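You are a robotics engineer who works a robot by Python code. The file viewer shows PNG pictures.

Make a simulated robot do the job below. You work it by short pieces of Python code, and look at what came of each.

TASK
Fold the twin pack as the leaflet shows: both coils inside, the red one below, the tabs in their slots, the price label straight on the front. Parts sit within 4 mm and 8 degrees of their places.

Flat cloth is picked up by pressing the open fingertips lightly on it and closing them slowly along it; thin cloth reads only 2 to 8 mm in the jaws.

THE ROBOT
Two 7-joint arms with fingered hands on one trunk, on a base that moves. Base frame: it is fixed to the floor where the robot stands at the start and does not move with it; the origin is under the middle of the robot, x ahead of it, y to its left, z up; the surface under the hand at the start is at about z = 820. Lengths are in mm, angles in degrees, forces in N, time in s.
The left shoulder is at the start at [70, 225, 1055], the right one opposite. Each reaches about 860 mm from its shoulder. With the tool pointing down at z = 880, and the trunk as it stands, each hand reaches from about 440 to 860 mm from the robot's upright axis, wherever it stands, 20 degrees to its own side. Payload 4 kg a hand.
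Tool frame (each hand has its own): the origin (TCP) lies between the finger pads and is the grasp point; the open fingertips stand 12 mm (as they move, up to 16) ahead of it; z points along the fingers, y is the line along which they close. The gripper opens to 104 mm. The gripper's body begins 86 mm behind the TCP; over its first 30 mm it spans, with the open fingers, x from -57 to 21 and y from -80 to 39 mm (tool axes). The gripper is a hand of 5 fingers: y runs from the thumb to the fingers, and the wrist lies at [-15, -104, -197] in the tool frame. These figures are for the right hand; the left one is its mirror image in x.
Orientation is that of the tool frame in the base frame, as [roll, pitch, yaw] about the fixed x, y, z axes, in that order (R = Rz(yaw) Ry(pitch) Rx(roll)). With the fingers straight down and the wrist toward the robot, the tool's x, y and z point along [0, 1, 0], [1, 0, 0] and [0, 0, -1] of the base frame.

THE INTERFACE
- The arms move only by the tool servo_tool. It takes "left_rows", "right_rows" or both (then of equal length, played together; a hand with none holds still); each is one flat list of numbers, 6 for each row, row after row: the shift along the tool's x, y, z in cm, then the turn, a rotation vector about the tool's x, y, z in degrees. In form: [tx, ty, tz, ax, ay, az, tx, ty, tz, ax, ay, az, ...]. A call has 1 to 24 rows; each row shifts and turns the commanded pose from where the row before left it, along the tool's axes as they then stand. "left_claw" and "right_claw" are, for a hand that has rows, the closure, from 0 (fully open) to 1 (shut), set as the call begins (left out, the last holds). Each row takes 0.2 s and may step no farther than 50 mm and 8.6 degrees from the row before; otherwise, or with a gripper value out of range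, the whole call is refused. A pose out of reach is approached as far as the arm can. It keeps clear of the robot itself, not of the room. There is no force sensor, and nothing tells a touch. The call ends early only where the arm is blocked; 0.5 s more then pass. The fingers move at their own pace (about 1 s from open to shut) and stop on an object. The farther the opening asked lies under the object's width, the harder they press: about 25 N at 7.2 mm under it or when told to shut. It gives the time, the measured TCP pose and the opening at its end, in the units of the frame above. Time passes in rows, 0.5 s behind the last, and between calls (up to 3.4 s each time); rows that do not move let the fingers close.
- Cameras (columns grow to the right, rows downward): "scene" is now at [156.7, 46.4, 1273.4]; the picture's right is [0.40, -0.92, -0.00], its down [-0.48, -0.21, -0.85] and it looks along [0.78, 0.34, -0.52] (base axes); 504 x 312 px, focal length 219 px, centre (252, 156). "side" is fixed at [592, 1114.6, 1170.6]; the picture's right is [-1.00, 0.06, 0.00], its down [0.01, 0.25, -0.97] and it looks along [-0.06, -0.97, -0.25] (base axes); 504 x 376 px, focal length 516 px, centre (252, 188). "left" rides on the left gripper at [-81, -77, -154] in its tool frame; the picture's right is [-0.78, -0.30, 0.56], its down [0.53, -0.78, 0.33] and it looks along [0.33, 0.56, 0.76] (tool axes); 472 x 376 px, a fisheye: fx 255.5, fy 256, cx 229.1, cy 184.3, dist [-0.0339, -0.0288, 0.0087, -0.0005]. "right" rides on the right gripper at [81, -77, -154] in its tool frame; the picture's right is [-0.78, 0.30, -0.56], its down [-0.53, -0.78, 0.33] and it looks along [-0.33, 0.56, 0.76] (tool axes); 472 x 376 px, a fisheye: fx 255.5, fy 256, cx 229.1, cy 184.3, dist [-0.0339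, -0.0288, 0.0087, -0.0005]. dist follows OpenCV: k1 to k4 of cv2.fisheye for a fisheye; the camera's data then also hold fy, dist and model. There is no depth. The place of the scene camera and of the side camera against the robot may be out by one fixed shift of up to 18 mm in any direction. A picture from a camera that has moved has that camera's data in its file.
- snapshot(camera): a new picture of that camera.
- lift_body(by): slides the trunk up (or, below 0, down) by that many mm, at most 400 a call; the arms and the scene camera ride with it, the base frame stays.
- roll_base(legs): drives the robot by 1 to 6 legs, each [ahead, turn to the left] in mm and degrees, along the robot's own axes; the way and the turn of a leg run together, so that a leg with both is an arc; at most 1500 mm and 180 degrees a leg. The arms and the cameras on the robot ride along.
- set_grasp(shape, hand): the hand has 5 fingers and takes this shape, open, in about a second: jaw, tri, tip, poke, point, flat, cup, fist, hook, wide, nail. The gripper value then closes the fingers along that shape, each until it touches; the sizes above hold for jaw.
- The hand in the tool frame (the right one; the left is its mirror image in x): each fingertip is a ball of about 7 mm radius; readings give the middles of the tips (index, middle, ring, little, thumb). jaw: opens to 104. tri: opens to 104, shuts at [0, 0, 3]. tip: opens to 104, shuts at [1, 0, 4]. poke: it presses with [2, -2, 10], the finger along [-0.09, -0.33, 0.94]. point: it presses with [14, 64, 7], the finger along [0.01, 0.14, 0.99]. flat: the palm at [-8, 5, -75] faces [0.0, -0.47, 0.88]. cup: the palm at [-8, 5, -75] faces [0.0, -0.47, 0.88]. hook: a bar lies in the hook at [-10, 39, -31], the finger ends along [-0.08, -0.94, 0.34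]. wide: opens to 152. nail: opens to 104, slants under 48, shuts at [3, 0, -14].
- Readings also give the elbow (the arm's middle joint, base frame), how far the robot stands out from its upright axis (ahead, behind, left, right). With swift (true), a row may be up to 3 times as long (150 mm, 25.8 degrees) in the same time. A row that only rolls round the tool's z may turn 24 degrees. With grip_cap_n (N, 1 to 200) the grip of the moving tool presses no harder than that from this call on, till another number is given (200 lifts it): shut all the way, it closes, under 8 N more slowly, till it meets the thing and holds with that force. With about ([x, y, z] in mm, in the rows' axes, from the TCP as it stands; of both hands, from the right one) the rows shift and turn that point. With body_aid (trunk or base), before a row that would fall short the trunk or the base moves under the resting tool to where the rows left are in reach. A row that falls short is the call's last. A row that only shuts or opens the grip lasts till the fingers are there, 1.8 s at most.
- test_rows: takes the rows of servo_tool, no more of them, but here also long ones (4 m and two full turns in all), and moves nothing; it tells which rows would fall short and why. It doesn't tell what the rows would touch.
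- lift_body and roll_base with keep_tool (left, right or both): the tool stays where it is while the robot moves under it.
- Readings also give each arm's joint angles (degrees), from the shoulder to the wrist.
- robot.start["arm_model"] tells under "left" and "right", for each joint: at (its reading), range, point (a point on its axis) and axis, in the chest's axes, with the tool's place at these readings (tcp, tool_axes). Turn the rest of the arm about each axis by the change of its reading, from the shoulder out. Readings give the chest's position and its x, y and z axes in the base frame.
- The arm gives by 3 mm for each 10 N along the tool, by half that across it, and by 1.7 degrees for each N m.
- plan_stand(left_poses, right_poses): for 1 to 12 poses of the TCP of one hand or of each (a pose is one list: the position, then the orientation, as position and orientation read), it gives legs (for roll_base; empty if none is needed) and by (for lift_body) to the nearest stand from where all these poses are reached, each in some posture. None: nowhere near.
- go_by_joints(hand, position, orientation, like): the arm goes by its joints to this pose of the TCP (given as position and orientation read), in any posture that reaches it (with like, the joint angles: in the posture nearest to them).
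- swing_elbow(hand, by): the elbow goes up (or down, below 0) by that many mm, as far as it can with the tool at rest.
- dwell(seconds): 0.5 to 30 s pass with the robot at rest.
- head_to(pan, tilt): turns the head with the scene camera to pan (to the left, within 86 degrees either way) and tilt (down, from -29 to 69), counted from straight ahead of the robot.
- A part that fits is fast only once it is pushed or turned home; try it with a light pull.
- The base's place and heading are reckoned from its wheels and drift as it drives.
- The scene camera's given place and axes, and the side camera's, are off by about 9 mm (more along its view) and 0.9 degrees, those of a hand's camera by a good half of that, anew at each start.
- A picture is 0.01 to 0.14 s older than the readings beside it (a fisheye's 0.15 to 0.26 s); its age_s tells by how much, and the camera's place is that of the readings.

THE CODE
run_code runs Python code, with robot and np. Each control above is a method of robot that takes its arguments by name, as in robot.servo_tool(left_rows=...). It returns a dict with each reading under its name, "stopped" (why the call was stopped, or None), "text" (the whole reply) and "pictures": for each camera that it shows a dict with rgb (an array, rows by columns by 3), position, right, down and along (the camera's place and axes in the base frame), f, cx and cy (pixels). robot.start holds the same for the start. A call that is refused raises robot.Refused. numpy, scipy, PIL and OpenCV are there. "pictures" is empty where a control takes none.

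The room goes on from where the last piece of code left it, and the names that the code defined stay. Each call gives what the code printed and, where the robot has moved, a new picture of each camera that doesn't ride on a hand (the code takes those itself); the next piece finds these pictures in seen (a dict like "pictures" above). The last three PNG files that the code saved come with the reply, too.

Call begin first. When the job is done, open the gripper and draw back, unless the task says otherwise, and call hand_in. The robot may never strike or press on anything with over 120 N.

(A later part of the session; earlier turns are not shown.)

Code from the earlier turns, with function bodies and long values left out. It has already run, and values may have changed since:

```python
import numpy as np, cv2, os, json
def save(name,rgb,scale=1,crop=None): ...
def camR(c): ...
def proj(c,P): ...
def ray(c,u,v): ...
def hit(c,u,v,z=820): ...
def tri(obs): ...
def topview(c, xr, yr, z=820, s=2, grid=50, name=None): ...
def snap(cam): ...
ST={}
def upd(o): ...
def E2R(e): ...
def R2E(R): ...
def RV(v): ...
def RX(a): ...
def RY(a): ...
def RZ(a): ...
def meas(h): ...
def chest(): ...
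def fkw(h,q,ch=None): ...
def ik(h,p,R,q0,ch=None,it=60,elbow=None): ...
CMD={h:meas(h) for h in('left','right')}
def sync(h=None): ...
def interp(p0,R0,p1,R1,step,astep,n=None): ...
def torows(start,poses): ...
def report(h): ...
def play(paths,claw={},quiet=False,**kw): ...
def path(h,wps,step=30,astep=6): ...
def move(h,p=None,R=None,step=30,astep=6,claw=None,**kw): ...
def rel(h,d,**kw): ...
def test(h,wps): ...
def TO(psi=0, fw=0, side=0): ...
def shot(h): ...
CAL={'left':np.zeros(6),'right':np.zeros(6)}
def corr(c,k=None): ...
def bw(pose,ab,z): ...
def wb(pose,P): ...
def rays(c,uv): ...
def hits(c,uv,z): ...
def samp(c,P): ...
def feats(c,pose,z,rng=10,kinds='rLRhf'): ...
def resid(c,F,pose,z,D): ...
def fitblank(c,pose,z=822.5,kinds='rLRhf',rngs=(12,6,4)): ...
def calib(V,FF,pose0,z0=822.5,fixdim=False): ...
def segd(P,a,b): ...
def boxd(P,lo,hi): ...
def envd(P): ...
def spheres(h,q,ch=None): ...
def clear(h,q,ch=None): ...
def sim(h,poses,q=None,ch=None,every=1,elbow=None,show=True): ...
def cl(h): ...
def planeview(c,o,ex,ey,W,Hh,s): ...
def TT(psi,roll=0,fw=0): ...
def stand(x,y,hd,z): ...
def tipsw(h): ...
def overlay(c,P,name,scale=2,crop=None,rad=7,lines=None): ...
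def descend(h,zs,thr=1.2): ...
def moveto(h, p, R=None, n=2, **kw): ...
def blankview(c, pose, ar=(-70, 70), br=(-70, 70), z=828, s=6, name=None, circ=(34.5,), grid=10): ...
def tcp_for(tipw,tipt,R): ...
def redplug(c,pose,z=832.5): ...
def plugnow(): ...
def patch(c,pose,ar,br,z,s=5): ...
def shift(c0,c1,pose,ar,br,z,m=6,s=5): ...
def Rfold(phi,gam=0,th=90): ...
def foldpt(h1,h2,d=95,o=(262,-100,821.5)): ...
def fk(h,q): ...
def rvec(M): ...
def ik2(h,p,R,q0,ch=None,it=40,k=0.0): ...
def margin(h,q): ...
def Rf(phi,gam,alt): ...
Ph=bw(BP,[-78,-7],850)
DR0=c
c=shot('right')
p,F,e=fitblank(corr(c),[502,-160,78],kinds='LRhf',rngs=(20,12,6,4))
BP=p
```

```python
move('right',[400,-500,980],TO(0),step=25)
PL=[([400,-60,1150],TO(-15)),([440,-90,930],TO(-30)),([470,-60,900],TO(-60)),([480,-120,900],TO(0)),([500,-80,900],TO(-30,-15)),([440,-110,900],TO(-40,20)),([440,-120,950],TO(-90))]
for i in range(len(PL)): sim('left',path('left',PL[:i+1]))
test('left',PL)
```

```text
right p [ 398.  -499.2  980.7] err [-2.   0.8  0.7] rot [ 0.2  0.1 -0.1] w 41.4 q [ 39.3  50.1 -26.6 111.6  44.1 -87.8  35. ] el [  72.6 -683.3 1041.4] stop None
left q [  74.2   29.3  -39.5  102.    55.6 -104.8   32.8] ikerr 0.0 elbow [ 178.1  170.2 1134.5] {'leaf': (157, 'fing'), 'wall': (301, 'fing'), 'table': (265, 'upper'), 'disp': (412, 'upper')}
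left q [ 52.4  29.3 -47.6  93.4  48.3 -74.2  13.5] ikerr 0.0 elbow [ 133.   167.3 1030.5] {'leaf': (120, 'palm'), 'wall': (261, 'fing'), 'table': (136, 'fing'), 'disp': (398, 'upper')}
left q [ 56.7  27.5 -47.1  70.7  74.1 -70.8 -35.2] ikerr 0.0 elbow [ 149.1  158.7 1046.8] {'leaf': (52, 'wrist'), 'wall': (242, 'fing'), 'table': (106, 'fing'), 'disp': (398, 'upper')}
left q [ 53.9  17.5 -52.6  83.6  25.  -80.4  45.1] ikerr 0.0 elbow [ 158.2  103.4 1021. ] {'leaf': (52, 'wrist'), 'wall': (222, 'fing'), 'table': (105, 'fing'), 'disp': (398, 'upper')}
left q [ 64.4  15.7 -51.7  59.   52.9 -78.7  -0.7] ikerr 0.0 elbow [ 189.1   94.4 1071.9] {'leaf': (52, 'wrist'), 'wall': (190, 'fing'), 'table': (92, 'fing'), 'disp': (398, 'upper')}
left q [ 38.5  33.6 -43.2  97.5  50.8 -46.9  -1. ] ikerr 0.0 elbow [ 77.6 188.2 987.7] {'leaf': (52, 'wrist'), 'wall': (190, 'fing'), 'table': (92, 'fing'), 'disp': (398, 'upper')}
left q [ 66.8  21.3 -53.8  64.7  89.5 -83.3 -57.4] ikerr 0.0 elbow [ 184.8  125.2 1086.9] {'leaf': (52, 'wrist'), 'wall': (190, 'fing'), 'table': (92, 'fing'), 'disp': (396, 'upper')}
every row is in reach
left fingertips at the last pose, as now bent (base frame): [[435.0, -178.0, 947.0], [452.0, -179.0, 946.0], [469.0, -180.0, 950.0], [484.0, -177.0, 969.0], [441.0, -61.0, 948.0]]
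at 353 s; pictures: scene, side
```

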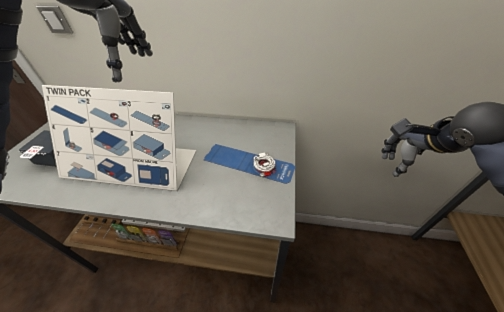

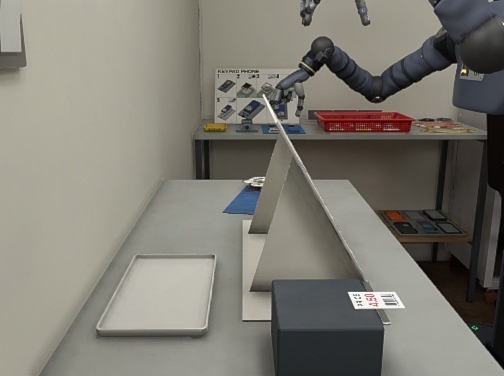

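```python
PL[2]=([465,-85,900],TO(-60))
move('left',*PL[0]); VL=[]; FL=[]
for p_,R_ in PL[1:]:
    move('left',p_,R_,quiet=True,step=25); cl('left'); c=shot('left'); VL.append(c)
    p,F,e=fitblank(c,BP,kinds='LRhf',rngs=(15,8,4)); FL.append(F); print(p,len(F),round(e,2),[sum(f[0]==k for f in F) for k in 'LRhf'])
r=calib(VL,FL,BP,fixdim=True); np.set_printoptions(precision=2)
print(r.x[:10]); print(r.x[14:].reshape(-1,6)); print(np.sqrt(np.diag(np.linalg.inv(r.jac.T@r.jac)))[:10]); np.set_printoptions(precision=1)
CAL['left']=r.x[:6].copy()
overlay(VL[-1],tipsw('left')[[0,1,2,4]],'a.png',2)
```

```text
left p [ 401.8  -60.8 1148.9] err [ 1.8 -0.8 -1.1] rot [0.  0.4 0.3] w 103.7 q [ 83.2  35.7 -52.7 101.4  64.6 -96.3  38.2] el [ 165.5  200.4 1173.4] stop None
left {'leaf': (121, 'palm'), 'wall': (261, 'fing'), 'table': (135, 'fing'), 'disp': (393, 'upper')}
[ 503.2 -172.    75.8] 34 0.25 [17, 8, 9, 0]
left {'leaf': (74, 'wrist'), 'wall': (246, 'fing'), 'table': (106, 'fing'), 'disp': (403, 'upper')}
[ 501.3 -171.3   75.9] 37 0.22 [22, 8, 7, 0]
left {'leaf': (155, 'palm'), 'wall': (222, 'fing'), 'table': (106, 'fing'), 'disp': (426, 'upper')}
[ 504.2 -172.5   75.9] 40 0.52 [10, 19, 11, 0]
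left {'leaf': (103, 'fore'), 'wall': (191, 'fing'), 'table': (92, 'fing'), 'disp': (443, 'upper')}
[ 503.6 -172.3   75.7] 56 0.58 [29, 17, 10, 0]
left {'leaf': (113, 'palm'), 'wall': (279, 'fing'), 'table': (93, 'thumb'), 'disp': (392, 'upper')}
[ 500.3 -171.8   76. ] 31 0.24 [20, 1, 10, 0]
left {'leaf': (93, 'wrist'), 'wall': (275, 'palm'), 'table': (155, 'fing'), 'disp': (427, 'upper')}
[ 499.3 -169.3   76.1] 54 0.6 [32, 17, 5, 0]
[  -4.87    1.85   -1.85    0.      0.32    0.37  503.72 -170.48   75.46  821.95]
[[ 0.27 -0.03 -0.04 -0.01  0.07  0.  ]
 [ 0.13  0.09  0.24 -0.01  0.07  0.01]
 [-0.02 -0.12 -0.04  0.01 -0.01 -0.02]
 [ 0.11  0.55 -0.29 -0.06  0.02  0.  ]
 [-0.53 -0.33  0.17  0.06 -0.1  -0.  ]
 [-0.13 -0.02 -0.09  0.01 -0.03  0.03]]
[1.26 1.14 0.97 0.24 0.19 0.33 0.99 0.86 0.41 0.92]
at 372 s; pictures: scene, side, a.png
```

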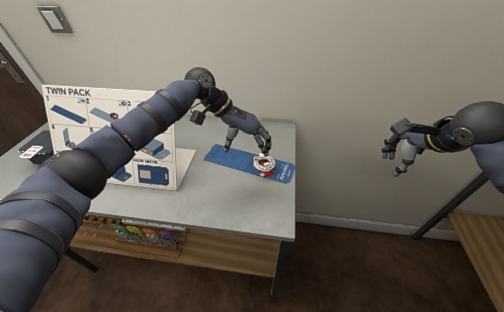

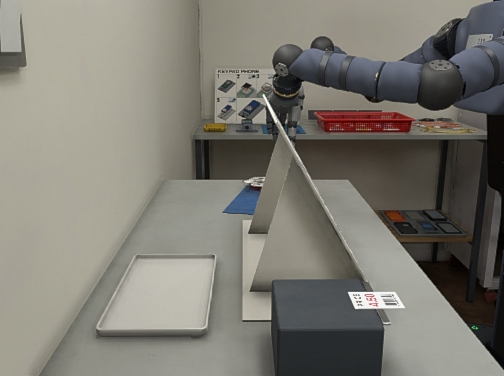

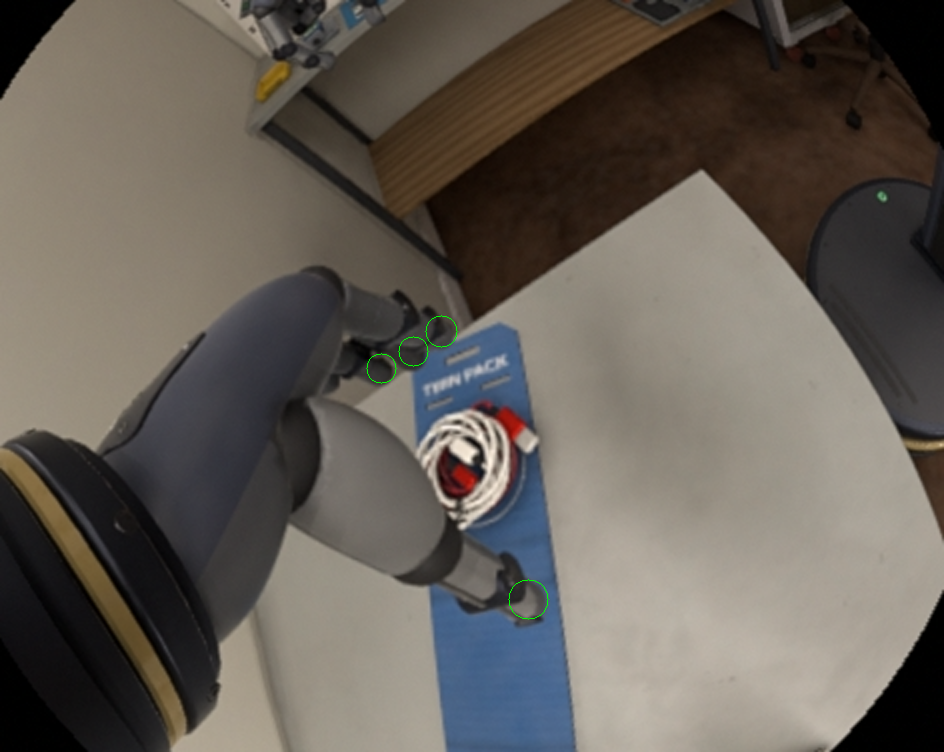

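```python
BP=np.array([502.7,-171.3,75.4])
upd(robot.set_grasp(shape='tri',hand='left'))
def pressposes(pose,z):
    return {'left':(bw(pose,[108,-8],z),TO(pose[2]-90-22,1)),'right':(bw(pose,[-78,-12],z),TO(pose[2]-90+38,1))}
pp=pressposes(BP,880)
for h in pp: sim(h,path(h,[pp[h],(pp[h][0]-[0,0,46],None)]))
move('left',*pp['left'],claw=0.9,grip_cap_n=8); move('right',*pp['right'],claw=0.9)
pp=pressposes(BP,845); play({h:path(h,[pp[h]],8) for h in pp}); cl('left')
for h in pp: print(np.array(ST[h+'_fingertips'])[[0,1,4]],wb(BP,tipsw(h)[[0,1,4]]))
for dz in (5,3,2,1.5,1.5):
    play({h:[(CMD[h][0]-[0,0,dz],CMD[h][1])] for h in pp},quiet=True); print([(round(CMD[h][0][2],1),meas(h)[0][2]) for h in pp])
```

```text
left q [ 63.3  22.4 -67.   54.2  71.8 -47.8 -14. ] ikerr 0.0 elbow [ 175.8  127.5 1065.4] {'leaf': (45, 'wrist'), 'wall': (166, 'fing'), 'table': (40, 'fing'), 'disp': (416, 'upper')}
right q [ 48.2  14.8 -49.2  73.9  30.7 -63.5  20.3] ikerr 0.0 elbow [ 162.4 -501.3  992.7] {'leaf': (276, 'cam'), 'wall': (202, 'fing'), 'table': (40, 'fing'), 'disp': (717, 'cam')}
left p [538.1 -69.9 880.3] err [ 0.4 -1.1  0.3] rot [-0.1  0.1  0.3] w 10.6 q [ 66.9  24.4 -67.6  58.7  72.1 -51.5 -10. ] el [ 179.3  138.4 1086.5] stop None
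right p [ 493.3 -249.7  881.7] err [-1.4  0.1  1.7] rot [-0.1 -0.  -0.2] w 10.4 q [ 50.6  15.1 -47.2  77.9  31.7 -69.7  20.6] el [ 168.2 -500.8 1007.7] stop None
left p [538.2 -69.4 843.9] err [ 0.5 -0.6 -1.1] rot [-0.1  0.1  0.2] w 10.6 q [ 64.   22.6 -67.4  54.7  71.9 -48.2 -13.2] el [ 174.8  127.1 1072.8] stop None
right p [ 493.1 -250.7  845.8] err [-1.6 -0.9  0.8] rot [-0.1 -0.  -0.2] w 10.4 q [ 48.   14.5 -47.9  74.9  30.1 -65.1  20. ] el [ 161.5 -497.2  995.1] stop None
left {'leaf': (45, 'wrist'), 'wall': (166, 'fing'), 'table': (50, 'fing'), 'disp': (424, 'upper')}
[[ -9.4  12.8   4. ]
 [  8.1  13.2   3.4]
 [ -0.1 -12.3   2.7]] [[ 94.  -17.1]
 [110.2 -24. ]
 [112.    2.7]]
[[  8.9  11.6   4.1]
 [ -7.7  12.6   3.4]
 [  0.3 -12.8   2.9]] [[-65.1 -14.5]
 [-77.6 -25.4]
 [-86.8  -0.5]]
[(np.float64(840.0), np.float64(839.5)), (np.float64(840.0), np.float64(841.3))]
[(np.float64(837.0), np.float64(835.7)), (np.float64(837.0), np.float64(837.3))]
[(np.float64(835.0), np.float64(834.5)), (np.float64(835.0), np.float64(835.3))]
[(np.float64(833.5), np.float64(834.9)), (np.float64(833.5), np.float64(836.0))]
[(np.float64(832.0), np.float64(834.8)), (np.float64(832.0), np.float64(835.8))]
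at 382 s; pictures: scene, side
```

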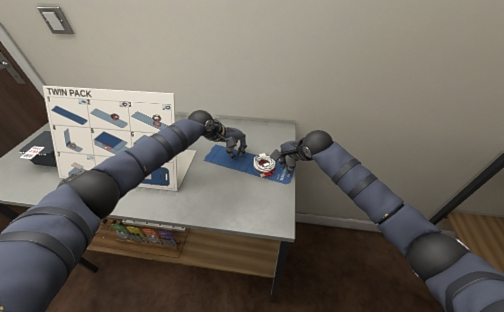

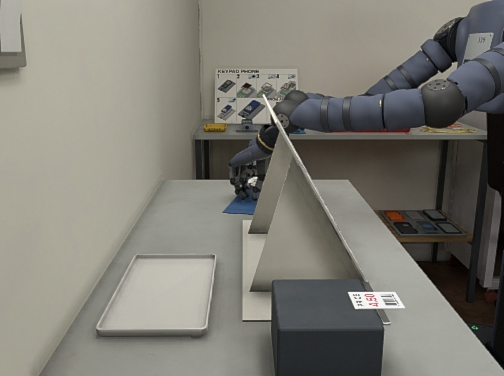

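```python
def drag2(p0,p1,z,step=4):
    n=int(np.ceil(max(np.linalg.norm(p1[:2]-p0[:2]),abs(p1[2]-p0[2])*2)/step))
    P=[pressposes(p0+(p1-p0)*i/n,z) for i in range(1,n+1)]
    return play({h:[x[h] for x in P] for h in('left','right')})
pp=pressposes(BP,830); play({h:[pp[h]] for h in pp},quiet=True)
B1p=np.array([450,-168,91.7]); drag2(BP,B1p,830)
c=shot('right'); cL=shot('left'); save('a.png',np.hstack([cL['rgb'],c['rgb']]),1.6)
p,F,e=fitblank(corr(c),B1p,kinds='LRhf',rngs=(15,8,4)); print(p,len(F),e,[sum(f[0]==k for f in F) for k in 'LRhf'])
```

```text
left p [456.1 -61.7 834.3] err [ 1.3 -1.9  4.3] rot [-0.1 -0.6 -0.1] w 9.5 q [ 56.5  35.7 -69.9  86.3  44.8 -53.1  30.9] el [ 127.3  198.  1049.9] stop None
right p [ 462.4 -244.6  833.4] err [-1.9  1.   3.4] rot [ 0.1 -0.2  0. ] w 10.7 q [ 46.9  18.9 -50.3  78.2  43.2 -61.    3.4] el [ 151.2 -525.8  993.9] stop None
[ 466.8 -168.3   82. ] 34 0.173370096390017 [18, 13, 3, 0]
at 386 s; pictures: scene, side, a.png
```

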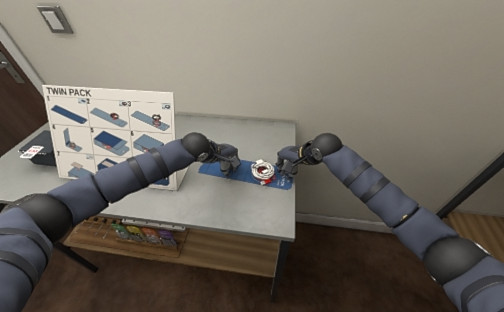

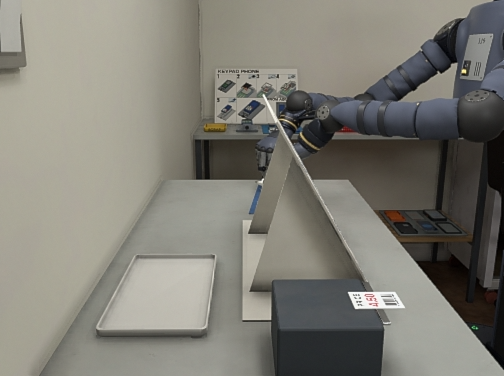

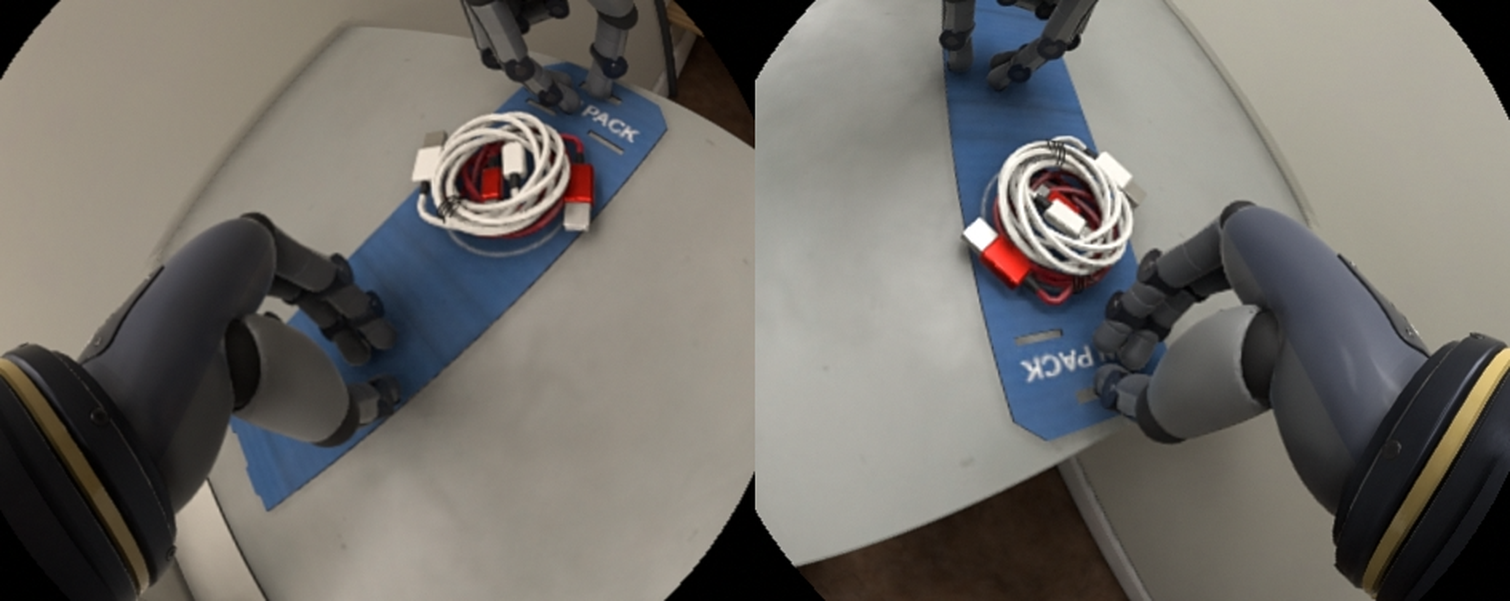

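```python
p2,F,e=fitblank(corr(cL),p,kinds='LRhf',rngs=(8,4)); print(p2,len(F),e); BP=(p+p2)/2
rel('left',[0,0,25],step=6)
RH=wb(BP,CMD['right'][0]); RHpsi=R2E(CMD['right'][1])[2]-90-(BP[2]-90); print(RH,RHpsi)
def pressposes(pose,z):
    return {'left':(bw(pose,[125,-29],z+1.5),TO(pose[2]-90,0)),'right':(bw(pose,RH,z),TO(pose[2]-90+RHpsi,1))}
pp=pressposes(BP,850); move('left',*pp['left'],claw=0.6,step=15); move('left')
print(wb(BP,tipsw('left')[[0,1,4]])); cl('left')
move('left',*pressposes(BP,830)['left'],step=4); print(wb(BP,tipsw('left')[[0,1,4]]),tipsw('left')[[0,1,4],2])
B1p=np.array([425,-165,91.7]); drag2(BP,B1p,830)
c=shot('right'); cL=shot('left'); save('a.png',np.hstack([cL['rgb'],c['rgb']]),1.6)
for k in (c,cL):
    p,F,e=fitblank(corr(k),B1p,kinds='LRhf',rngs=(15,8,4)); print(p,len(F),e,[sum(f[0]==k for f in F) for k in 'LRhf'])
```

```text
[ 469.9 -167.3   82.2] 30 0.10889297577381672
left p [455.4 -61.1 854.6] err [ 0.6 -1.3 -0.4] rot [-0.2  0.1 -0.1] w 9.4 q [ 58.   36.4 -69.   88.2  46.6 -55.9  30.6] el [ 128.3  199.7 1057.7] stop None
[-77.6  -6.7] 47.59554039227237
left p [515.6 -48.3 851.4] err [ 1.3 -0.4 -0.1] rot [-0.2 -0.1 -0. ] w 39.2 q [ 61.3  27.9 -68.3  72.1  43.2 -57.2  36.4] el [ 159.2  157.5 1063.9] stop None
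left p [515.5 -48.2 851.1] err [ 1.2 -0.3 -0.4] rot [-0.1 -0.2 -0.1] w 39.2 q [ 61.2  28.  -68.3  72.3  43.1 -57.2  36.4] el [ 155.6  158.7 1066.9] stop None
[[115.7 -57.9]
 [133.  -58.5]
 [124.9  -2.3]]
left {'leaf': (75, 'wrist'), 'wall': (188, 'fing'), 'table': (57, 'fing'), 'disp': (408, 'upper')}
left p [514.7 -48.6 833.8] err [ 0.4 -0.7  2.3] rot [-0.2 -0.2 -0.1] w 39.6 q [ 59.9  27.1 -68.5  70.2  42.3 -55.1  36. ] el [ 158.5  152.3 1054.9] stop None
[[115.2 -57.1]
 [132.4 -57.8]
 [125.8  -1.1]] [829.7 829.8 831. ]
left p [453.3 -40.4 834.1] err [ 3.  -1.2  2.6] rot [-0.2 -0.1 -0.3] w 40.5 q [ 54.7  34.6 -68.4  89.4  31.8 -66.   55.7] el [ 125.7  188.9 1042.2] stop None
right p [ 434.  -240.2  833.1] err [0.  2.2 3.1] rot [ 0.2 -0.1 -0.5] w 10.9 q [ 45.6  21.7 -51.   82.7  49.8 -61.4  -4.9] el [ 146.4 -537.1  990.3] stop None
[ 434.1 -165.8   91. ] 55 0.16495884224317925 [38, 16, 0, 1]
[ 436.4 -162.2   91.1] 50 0.23002968142431304 [32, 12, 0, 6]
at 396 s; pictures: scene, side, a.png
```

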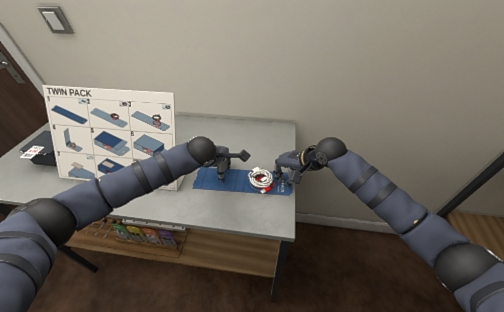

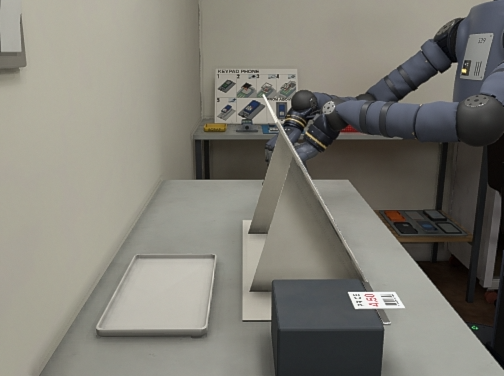

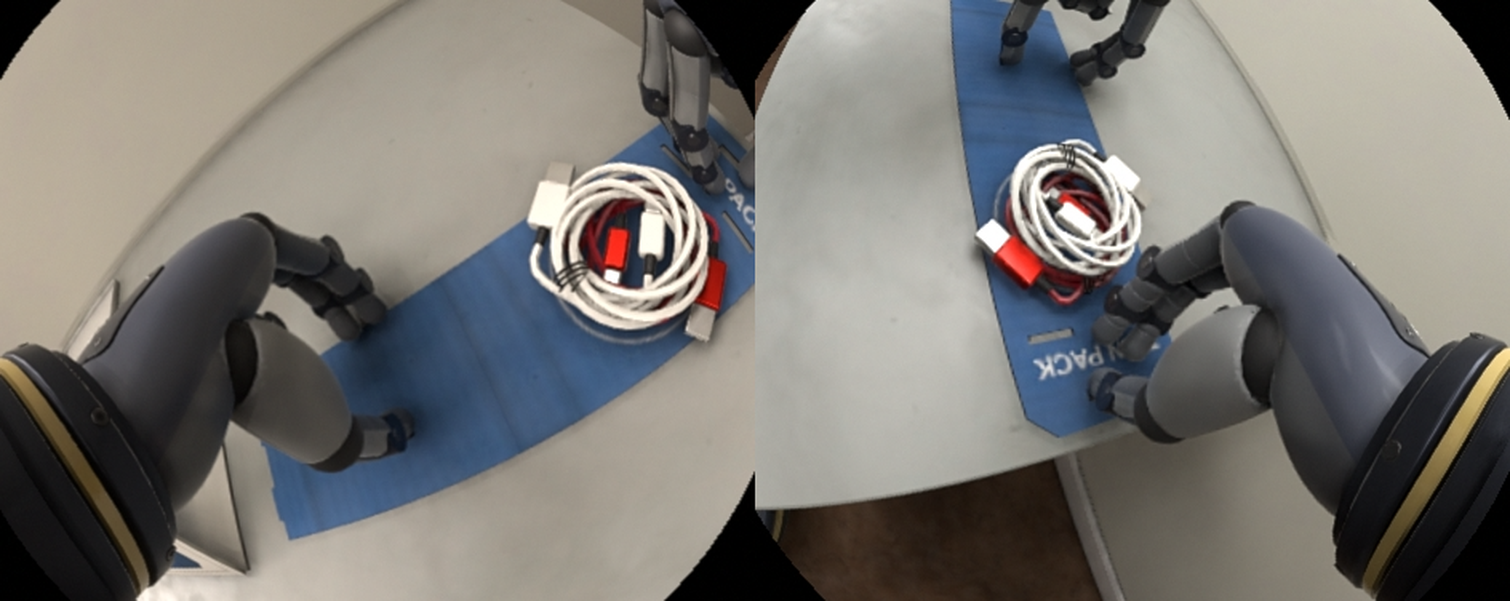

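```python
BP=np.array([435.3,-164,91.05]); LH=wb(BP,CMD['left'][0]); print(LH)
rel('right',[0,0,22],step=6)
def pressposes(pose,z):
    return {'left':(bw(pose,LH,z+1.5),TO(pose[2]-90+0.6,0)),'right':(bw(pose,[-76,-27.5],z+1.5),TO(pose[2]-90+12,0))}
move('right',*pressposes(BP,850)['right'],claw=0.6,step=15); move('right'); print(wb(BP,tipsw('right')[[0,1,4]]))
move('right',*pressposes(BP,829.5)['right'],step=4); print(wb(BP,tipsw('right')[[0,1,4]]),tipsw('right')[[0,1,4],2])
B1p=np.array([335,-162,91.7]); drag2(BP,B1p,829.5)
c=shot('right'); cL=shot('left'); save('a.png',np.hstack([cL['rgb'],c['rgb']]),1.6)
for k in (c,cL):
    p,F,e=fitblank(corr(k),B1p,kinds='LRhf',rngs=(15,8,4)); print(p,len(F),e,[sum(f[0]==k for f in F) for k in 'LRhf'])
topview(corr(cL),(230,420),(-290,100),z=821,s=3,name='b.png',grid=25)
```

```text
[124.5 -17.3]
right p [ 432.5 -242.1  852.2] err [-1.5  0.3  0.2] rot [-0.   0.3 -0.4] w 8.9 q [ 46.9  22.1 -50.5  84.7  50.3 -64.1  -3.6] el [ 150.2 -540.8  997.2] stop None
right p [ 463.7 -239.9  851.1] err [-0.5 -0.4 -0.4] rot [-0.   0.  -0.1] w 38.7 q [ 45.5  13.6 -48.8  82.8  21.1 -74.3  35.2] el [ 153.1 -493.1  982.8] stop None
right p [ 463.8 -238.6  852.9] err [-0.4  0.9  1.4] rot [0.1 0.1 0.2] w 38.7 q [ 45.6  13.7 -48.9  82.9  21.2 -74.4  35.1] el [ 153.  -495.8  983.9] stop None
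[[-59.8 -53.4]
 [-76.5 -56.2]
 [-81.9   1.3]]
right p [ 463.6 -239.1  833.8] err [-0.6  0.4  2.8] rot [0.1 0.1 0.2] w 39.0 q [ 44.4  13.3 -49.3  81.1  20.3 -71.8  35. ] el [ 146.2 -491.1  979.6] stop None
[[-60.3 -53.2]
 [-77.  -56. ]
 [-82.5   1.4]] [830.  829.8 830.9]
left p [351.2 -39.1 833.1] err [ 2.6 -2.1  2.1] rot [ 0.1 -0.5 -0. ] w 41.7 q [ 47.2  44.3 -69.4 112.3  24.6 -74.4  67.3] el [  77.2  233.  1034. ] stop None
right p [ 365.2 -234.8  833.3] err [0.5 2.4 2.3] rot [ 0.2 -0.1 -0.1] w 43.0 q [ 34.7  19.3 -52.1 103.8  14.6 -81.5  43.6] el [ 104.9 -528.5  946.7] stop None
[ 335.5 -162.    91.3] 1 1.1125599357342253e-06 [0, 1, 0, 0]
[ 379.1 -157.7   94.2] 3 1.684995331879946e-12 [2, 0, 0, 1]
at 408 s; pictures: scene, side, a.png, b.png
```

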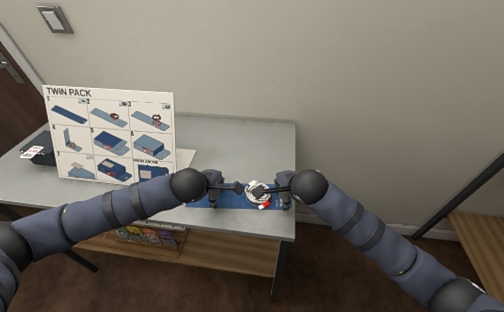

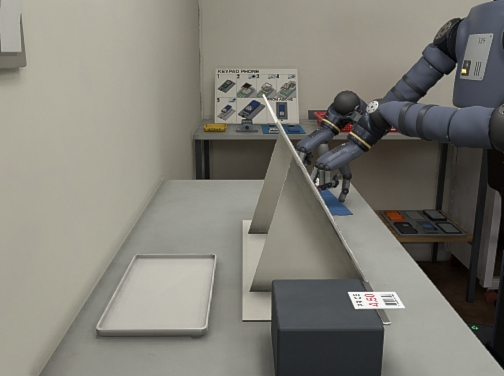

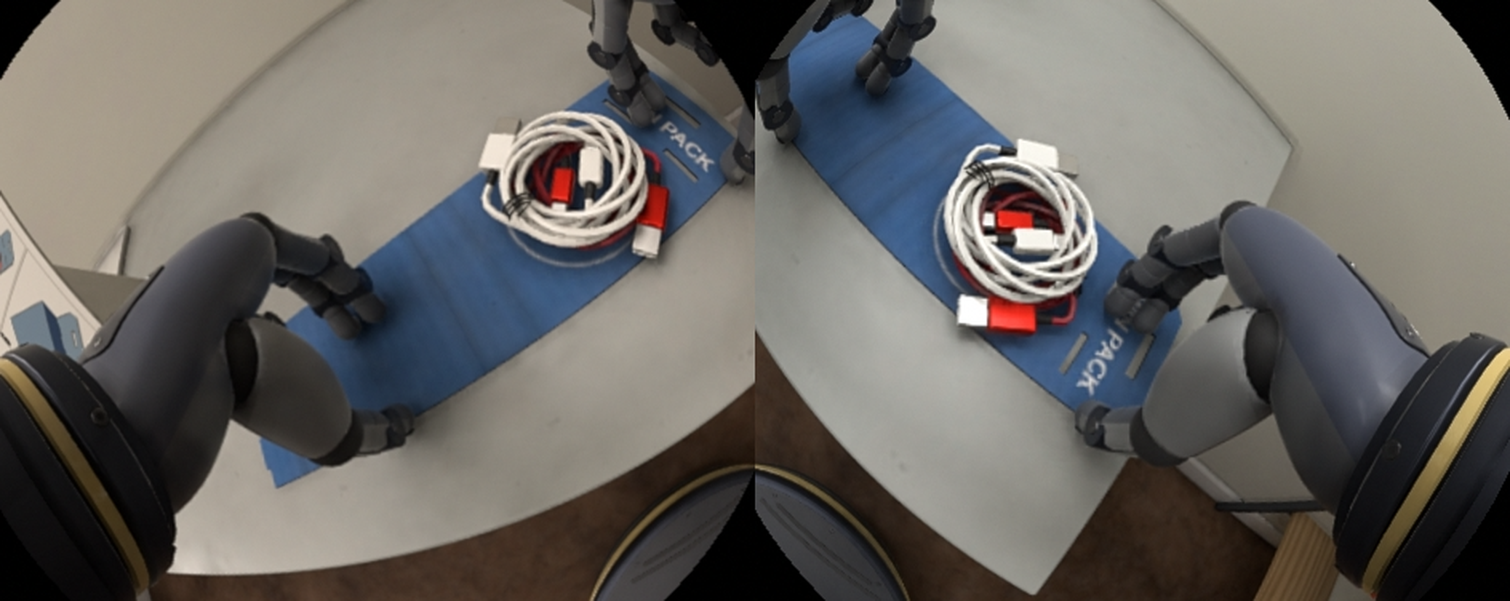

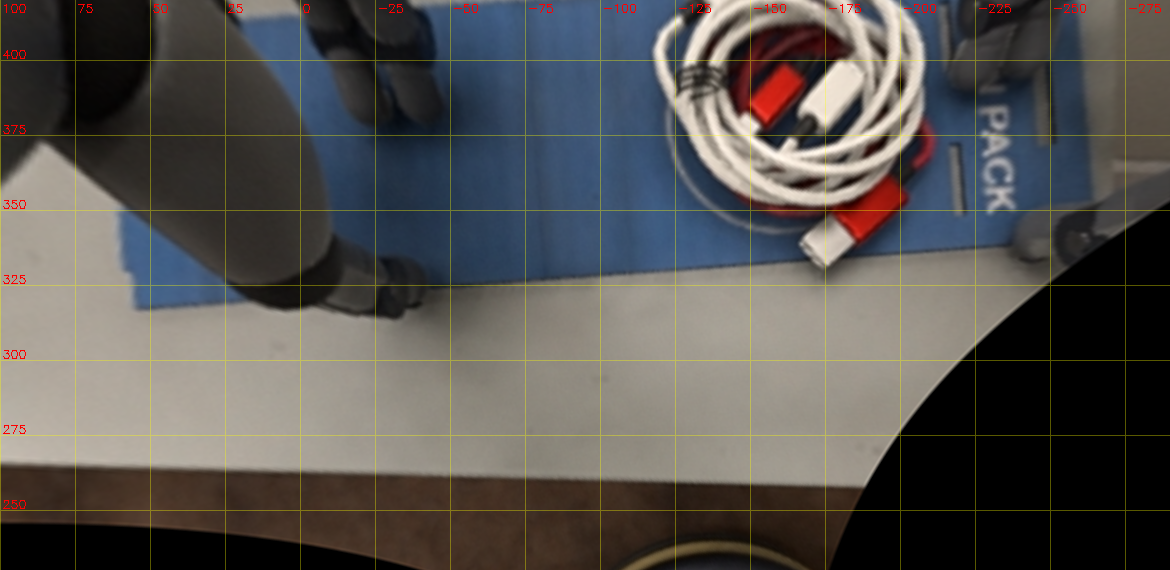

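```python
play({h:path(h,[(CMD[h][0]+[0,0,25],None)],6) for h in('left','right')},quiet=True)
c=shot('right'); cL=shot('left'); ps=[]
for k in (c,cL):
    p,F,e=fitblank(corr(k),[379,-158,94],kinds='LRhf',rngs=(10,6,4)); print(p,len(F),e,[sum(f[0]==k for f in F) for k in 'LRhf']); ps.append(p)
BP=np.mean(ps,0)
FM={h:np.mean(np.array(ST[h+'_fingertips'])[:2],0) for h in('left','right')}
def pressposes(pose,z):
    out={}
    for h,a,dp in(('left',125,0),('right',-70,6)):
        R=TO(pose[2]-90+dp,-8); out[h]=(tcp_for(bw(pose,[a,-52],z),FM[h],R),R)
    return out
B0=BP+[6,0,0]
pp=pressposes(B0,850); play({h:path(h,[pp[h]],12) for h in pp})
pp=pressposes(B0,833); play({h:path(h,[pp[h]],5) for h in pp},quiet=True)
for z in(830.5,829,827.5):
    pp=pressposes(B0,z); play({h:[pp[h]] for h in pp},quiet=True); print(z,[tipsw(h)[[0,1,4],2] for h in pp])
for h in pp: print(wb(BP,tipsw(h)[[0,1]]))
cl('left')
```

```text
[ 375.9 -161.6   94.1] 60 0.2842863778402427 [24, 24, 7, 5]
[ 379.5 -159.5   94.3] 38 0.12448536707053258 [16, 21, 0, 1]
left p [398.9 -34.5 858.3] err [-0.6 -0.2  0.6] rot [-0.2  0.3 -0. ] w 41.4 q [ 55.6  38.2 -66.5  98.4  39.9 -78.1  57.6] el [ 116.7  206.3 1054. ] stop None
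right p [ 412.6 -228.7  857.7] err [-1.  2.  0.] rot [ 0.  -0.  -0.2] w 42.3 q [ 44.5  11.8 -48.5  88.7  22.2 -87.8  39.4] el [ 149.3 -482.7  977.1] stop None
830.5 [array([830.1, 829. , 838.9]), array([830.4, 830.8, 839.4])]
829 [array([829.4, 828.3, 838.2]), array([829.3, 829.7, 838.3])]
827.5 [array([829.3, 828.2, 837.9]), array([827.7, 827.9, 836.4])]
[[115.  -59. ]
 [133.1 -59. ]]
[[-61.  -57.1]
 [-78.  -58.2]]
left {'leaf': (70, 'palm'), 'wall': (299, 'fing'), 'table': (35, 'fing'), 'disp': (390, 'upper')}
at 416 s; pictures: scene, side
```

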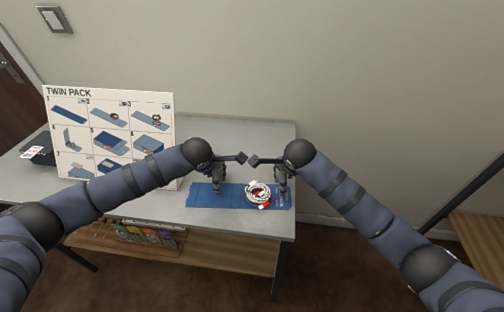

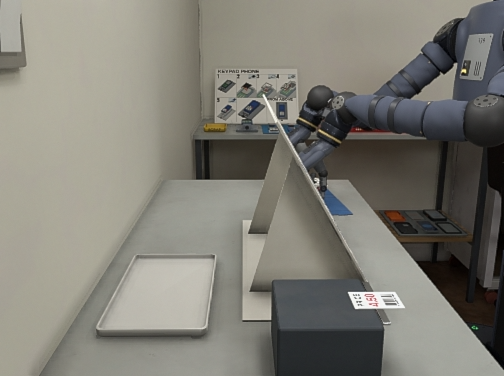

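```python
pp=pressposes(B0,826); play({h:[pp[h]] for h in pp},quiet=True)
B1p=np.array([330,-159,92.5]); drag2(B0,B1p,826)
c=shot('right'); cL=shot('left'); save('a.png',np.hstack([cL['rgb'],c['rgb']]),1.6)
topview(corr(cL),(230,420),(-290,100),z=821.5,s=3,name='b.png',grid=25)
```

```text
left p [352.3 -34.3 835.8] err [ 2.8 -1.   2.1] rot [-0.4 -0.5  0.2] w 41.4 q [ 50.4  43.  -68.2 107.7  35.5 -76.9  62.3] el [  89.1  229.9 1044.8] stop None
right p [ 357.3 -228.   836.9] err [-0.5  2.   3.2] rot [ 0.5 -0.1 -0. ] w 41.2 q [ 37.5  14.9 -51.1  99.6  18.1 -90.4  46.3] el [ 118.3 -503.9  951.6] stop None
at 420 s; pictures: scene, side, a.png, b.png
```

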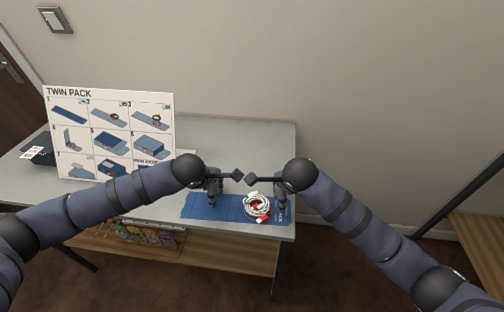

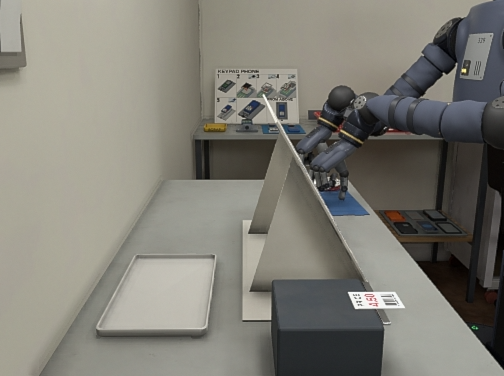

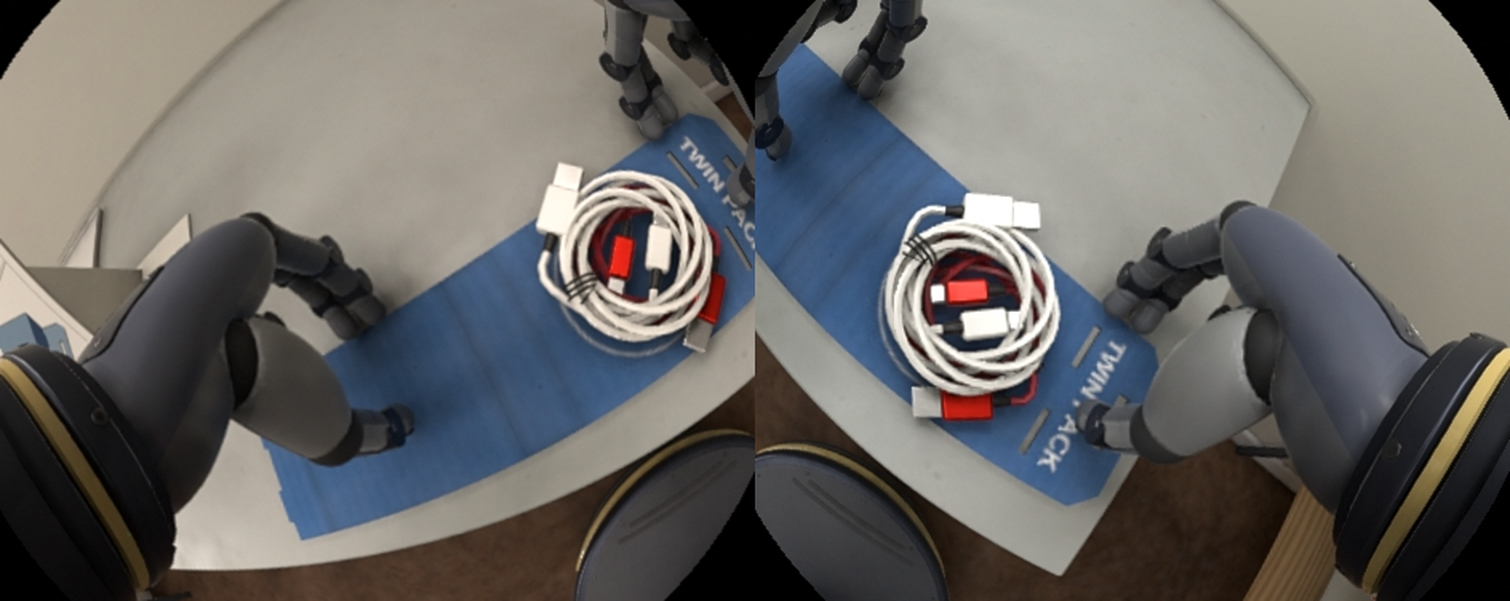

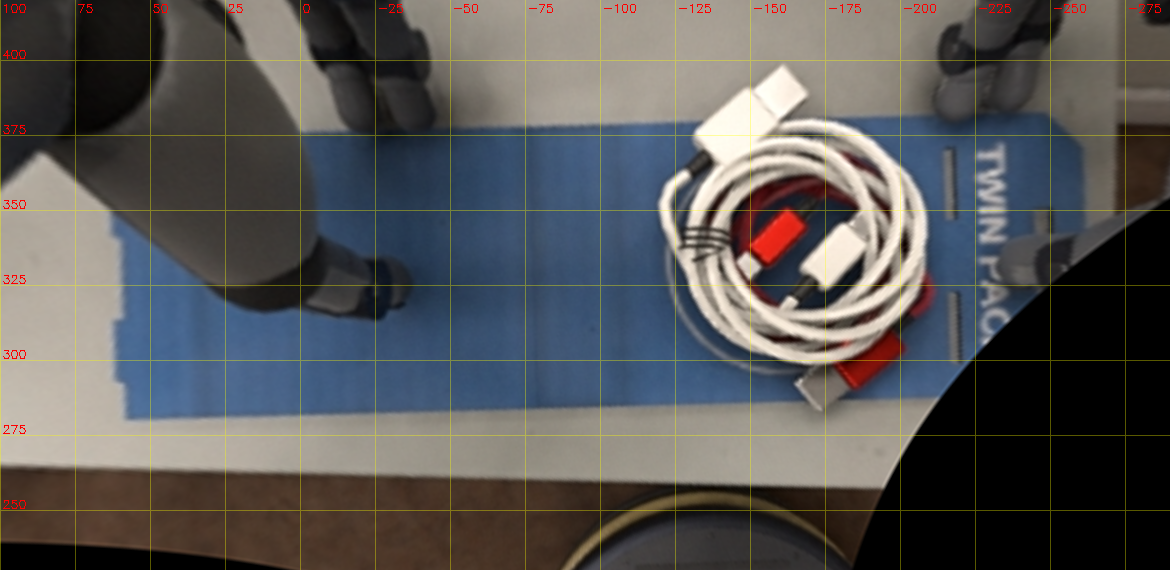

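```python
B2p=B1p+[-47,0,0.2]; drag2(B1p,B2p,826.5,step=3)
play({h:path(h,[(CMD[h][0]+[5,0,4],None),(CMD[h][0]+[8,0,45],None)],6) for h in('left','right')},quiet=True)
c=shot('right'); cL=shot('left'); ps=[]
for k in (c,cL):
    p,F,e=fitblank(corr(k),[286,-160,91.8],kinds='Rhf',rngs=(10,6,4)); print(p,len(F),e,[sum(f[0]==k for f in F) for k in 'LRhf']); ps.append(p)
topview(corr(cL),(210,400),(-290,100),z=821.5,s=3,name='b.png',grid=25)
topview(corr(c),(210,400),(-290,100),z=821.5,s=3,name='a.png',grid=25)
```

```text
left p [304.  -34.5 835.9] err [ 1.9 -1.3  1.7] rot [ 0.  -0.4 -0.1] w 41.5 q [ 46.7  46.9 -68.5 117.4  32.7 -80.   67. ] el [  66.6  247.4 1047.8] stop None
right p [ 310.1 -229.5  835.1] err [-0.9  0.4  0.9] rot [ 0.3  0.1 -0.2] w 42.1 q [ 33.   16.7 -52.6 108.7  15.6 -94.8  49.7] el [  99.5 -514.8  936.4] stop None
[ 286.  -160.    91.7] 46 0.13809869589744295 [0, 37, 8, 1]
[ 287.6 -158.3   91.8] 23 0.0558991062064649 [0, 20, 0, 3]
at 428 s; pictures: scene, side, b.png, a.png
```

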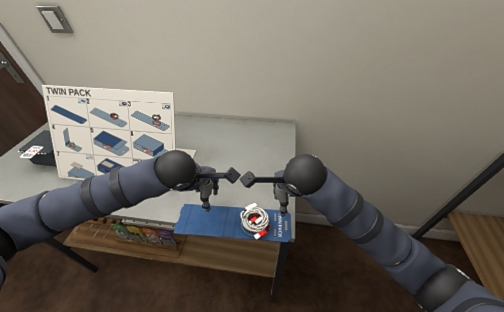

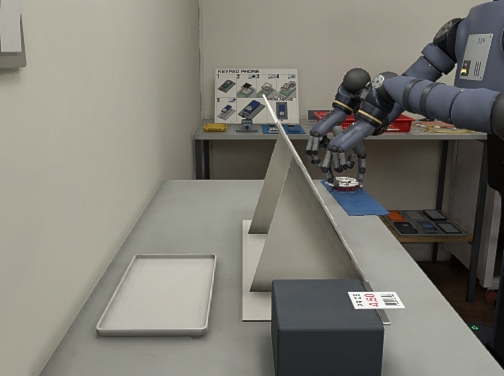

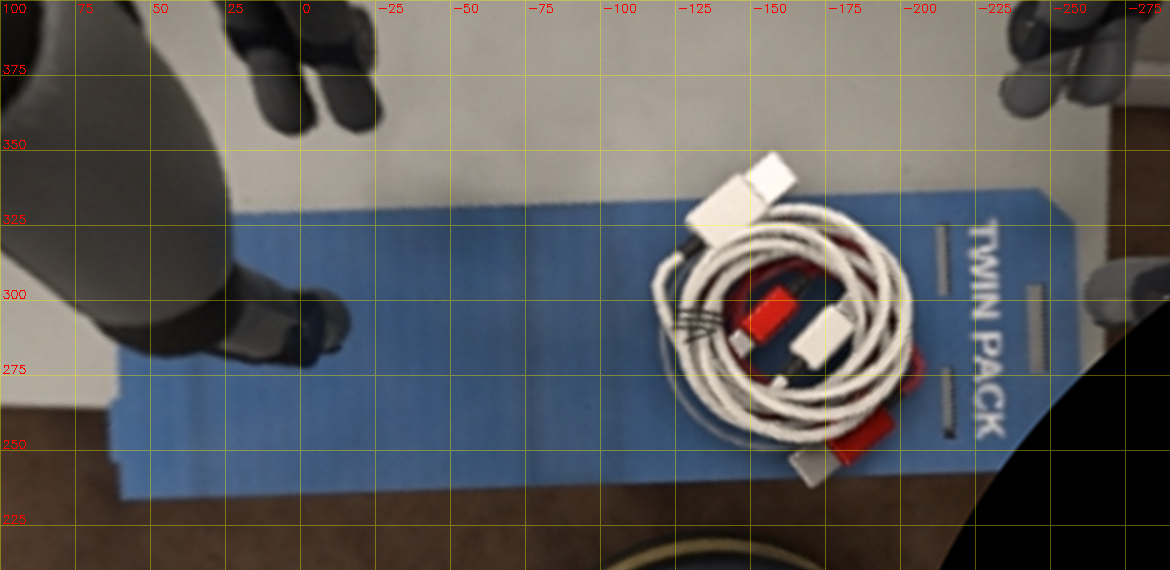

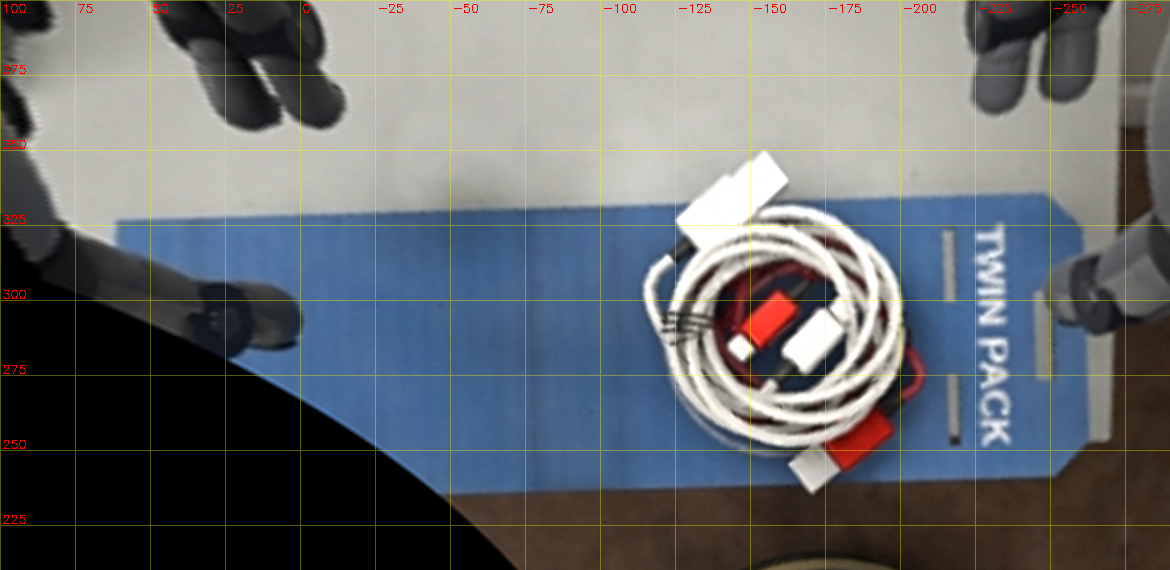

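```python
BP=np.array([286.8,-159.2,91.75])
play({'left':path('left',[([330,-10,1000],TO(-10))],20),'right':path('right',[([400,-330,1000],TO(20))],20)}); cl('left')
o=upd(robot.roll_base(legs=[[-215,0]])); sync(); print(ST['robot x, y, heading'],o['stopped'])
o=upd(robot.lift_body(by=-70)); sync(); report('left'); report('right'); print(ST['chest position']); cl('left'); cl('right')
upd(robot.head_to(pan=5,tilt=38))
move('right',[270,-290,910],TO(30),step=20); c=shot('right')
p,F,e=fitblank(corr(c),BP,kinds='Rhf',rngs=(15,8,4)); print(p,len(F),e,[sum(f[0]==k for f in F) for k in 'LRhf']); BP=p
topview(corr(c),(210,400),(-290,100),z=821.5,s=3,name='a.png',grid=25)
```

```text
left p [ 332.8  -11.1 1001. ] err [ 2.8 -1.1  1. ] rot [-0.1  0.1  0.2] w 41.5 q [ 61.8  54.3 -56.9 124.   53.2 -82.8  49.7] el [  74.7  276.3 1110.1] stop None
right p [ 398.9 -330.1 1002. ] err [-1.1 -0.1  2. ] rot [ 0.1  0.  -0. ] w 40.7 q [ 48.6  28.1 -34.7 110.1  39.5 -95.8  27.3] el [ 147.7 -573.4 1016. ] stop None
left {'leaf': (114, 'fing'), 'wall': (371, 'fing'), 'table': (206, 'fing'), 'disp': (396, 'upper')}
[-381.1, -224.1, 1.7] None
left p [119.2 -14.8 931.2] err [0. 0. 0.] rot [0. 0. 0.] w 41.5 q [ 61.8  54.4 -57.  124.   53.1 -82.7  49.7] el [-141.   272.7 1044.9] stop None
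right p [ 184.4 -334.   933.2] err [0. 0. 0.] rot [0. 0. 0.] w 40.7 q [ 48.7  28.1 -34.8 110.2  39.6 -95.9  27.4] el [ -66.  -580.3  946.7] stop None
[-380.9, -221.2, 1130.0]
left {'leaf': (251, 'fing'), 'wall': (585, 'fing'), 'table': (162, 'fing'), 'disp': (546, 'upper')}
right {'leaf': (438, 'fing'), 'wall': (509, 'fing'), 'table': (149, 'fing'), 'disp': (853, 'fing')}
right p [ 270.7 -290.   908.4] err [ 0.7  0.  -1.6] rot [-0.2  0.2  0.1] w 40.7 q [ 56.2  18.7 -38.9  84.8  41.8 -83.   10.6] el [ -27.8 -527.3  966.1] stop None
[ 286.4 -157.    91.9] 55 0.1328306190828818 [0, 34, 15, 6]
at 437 s; pictures: scene, side, a.png
```

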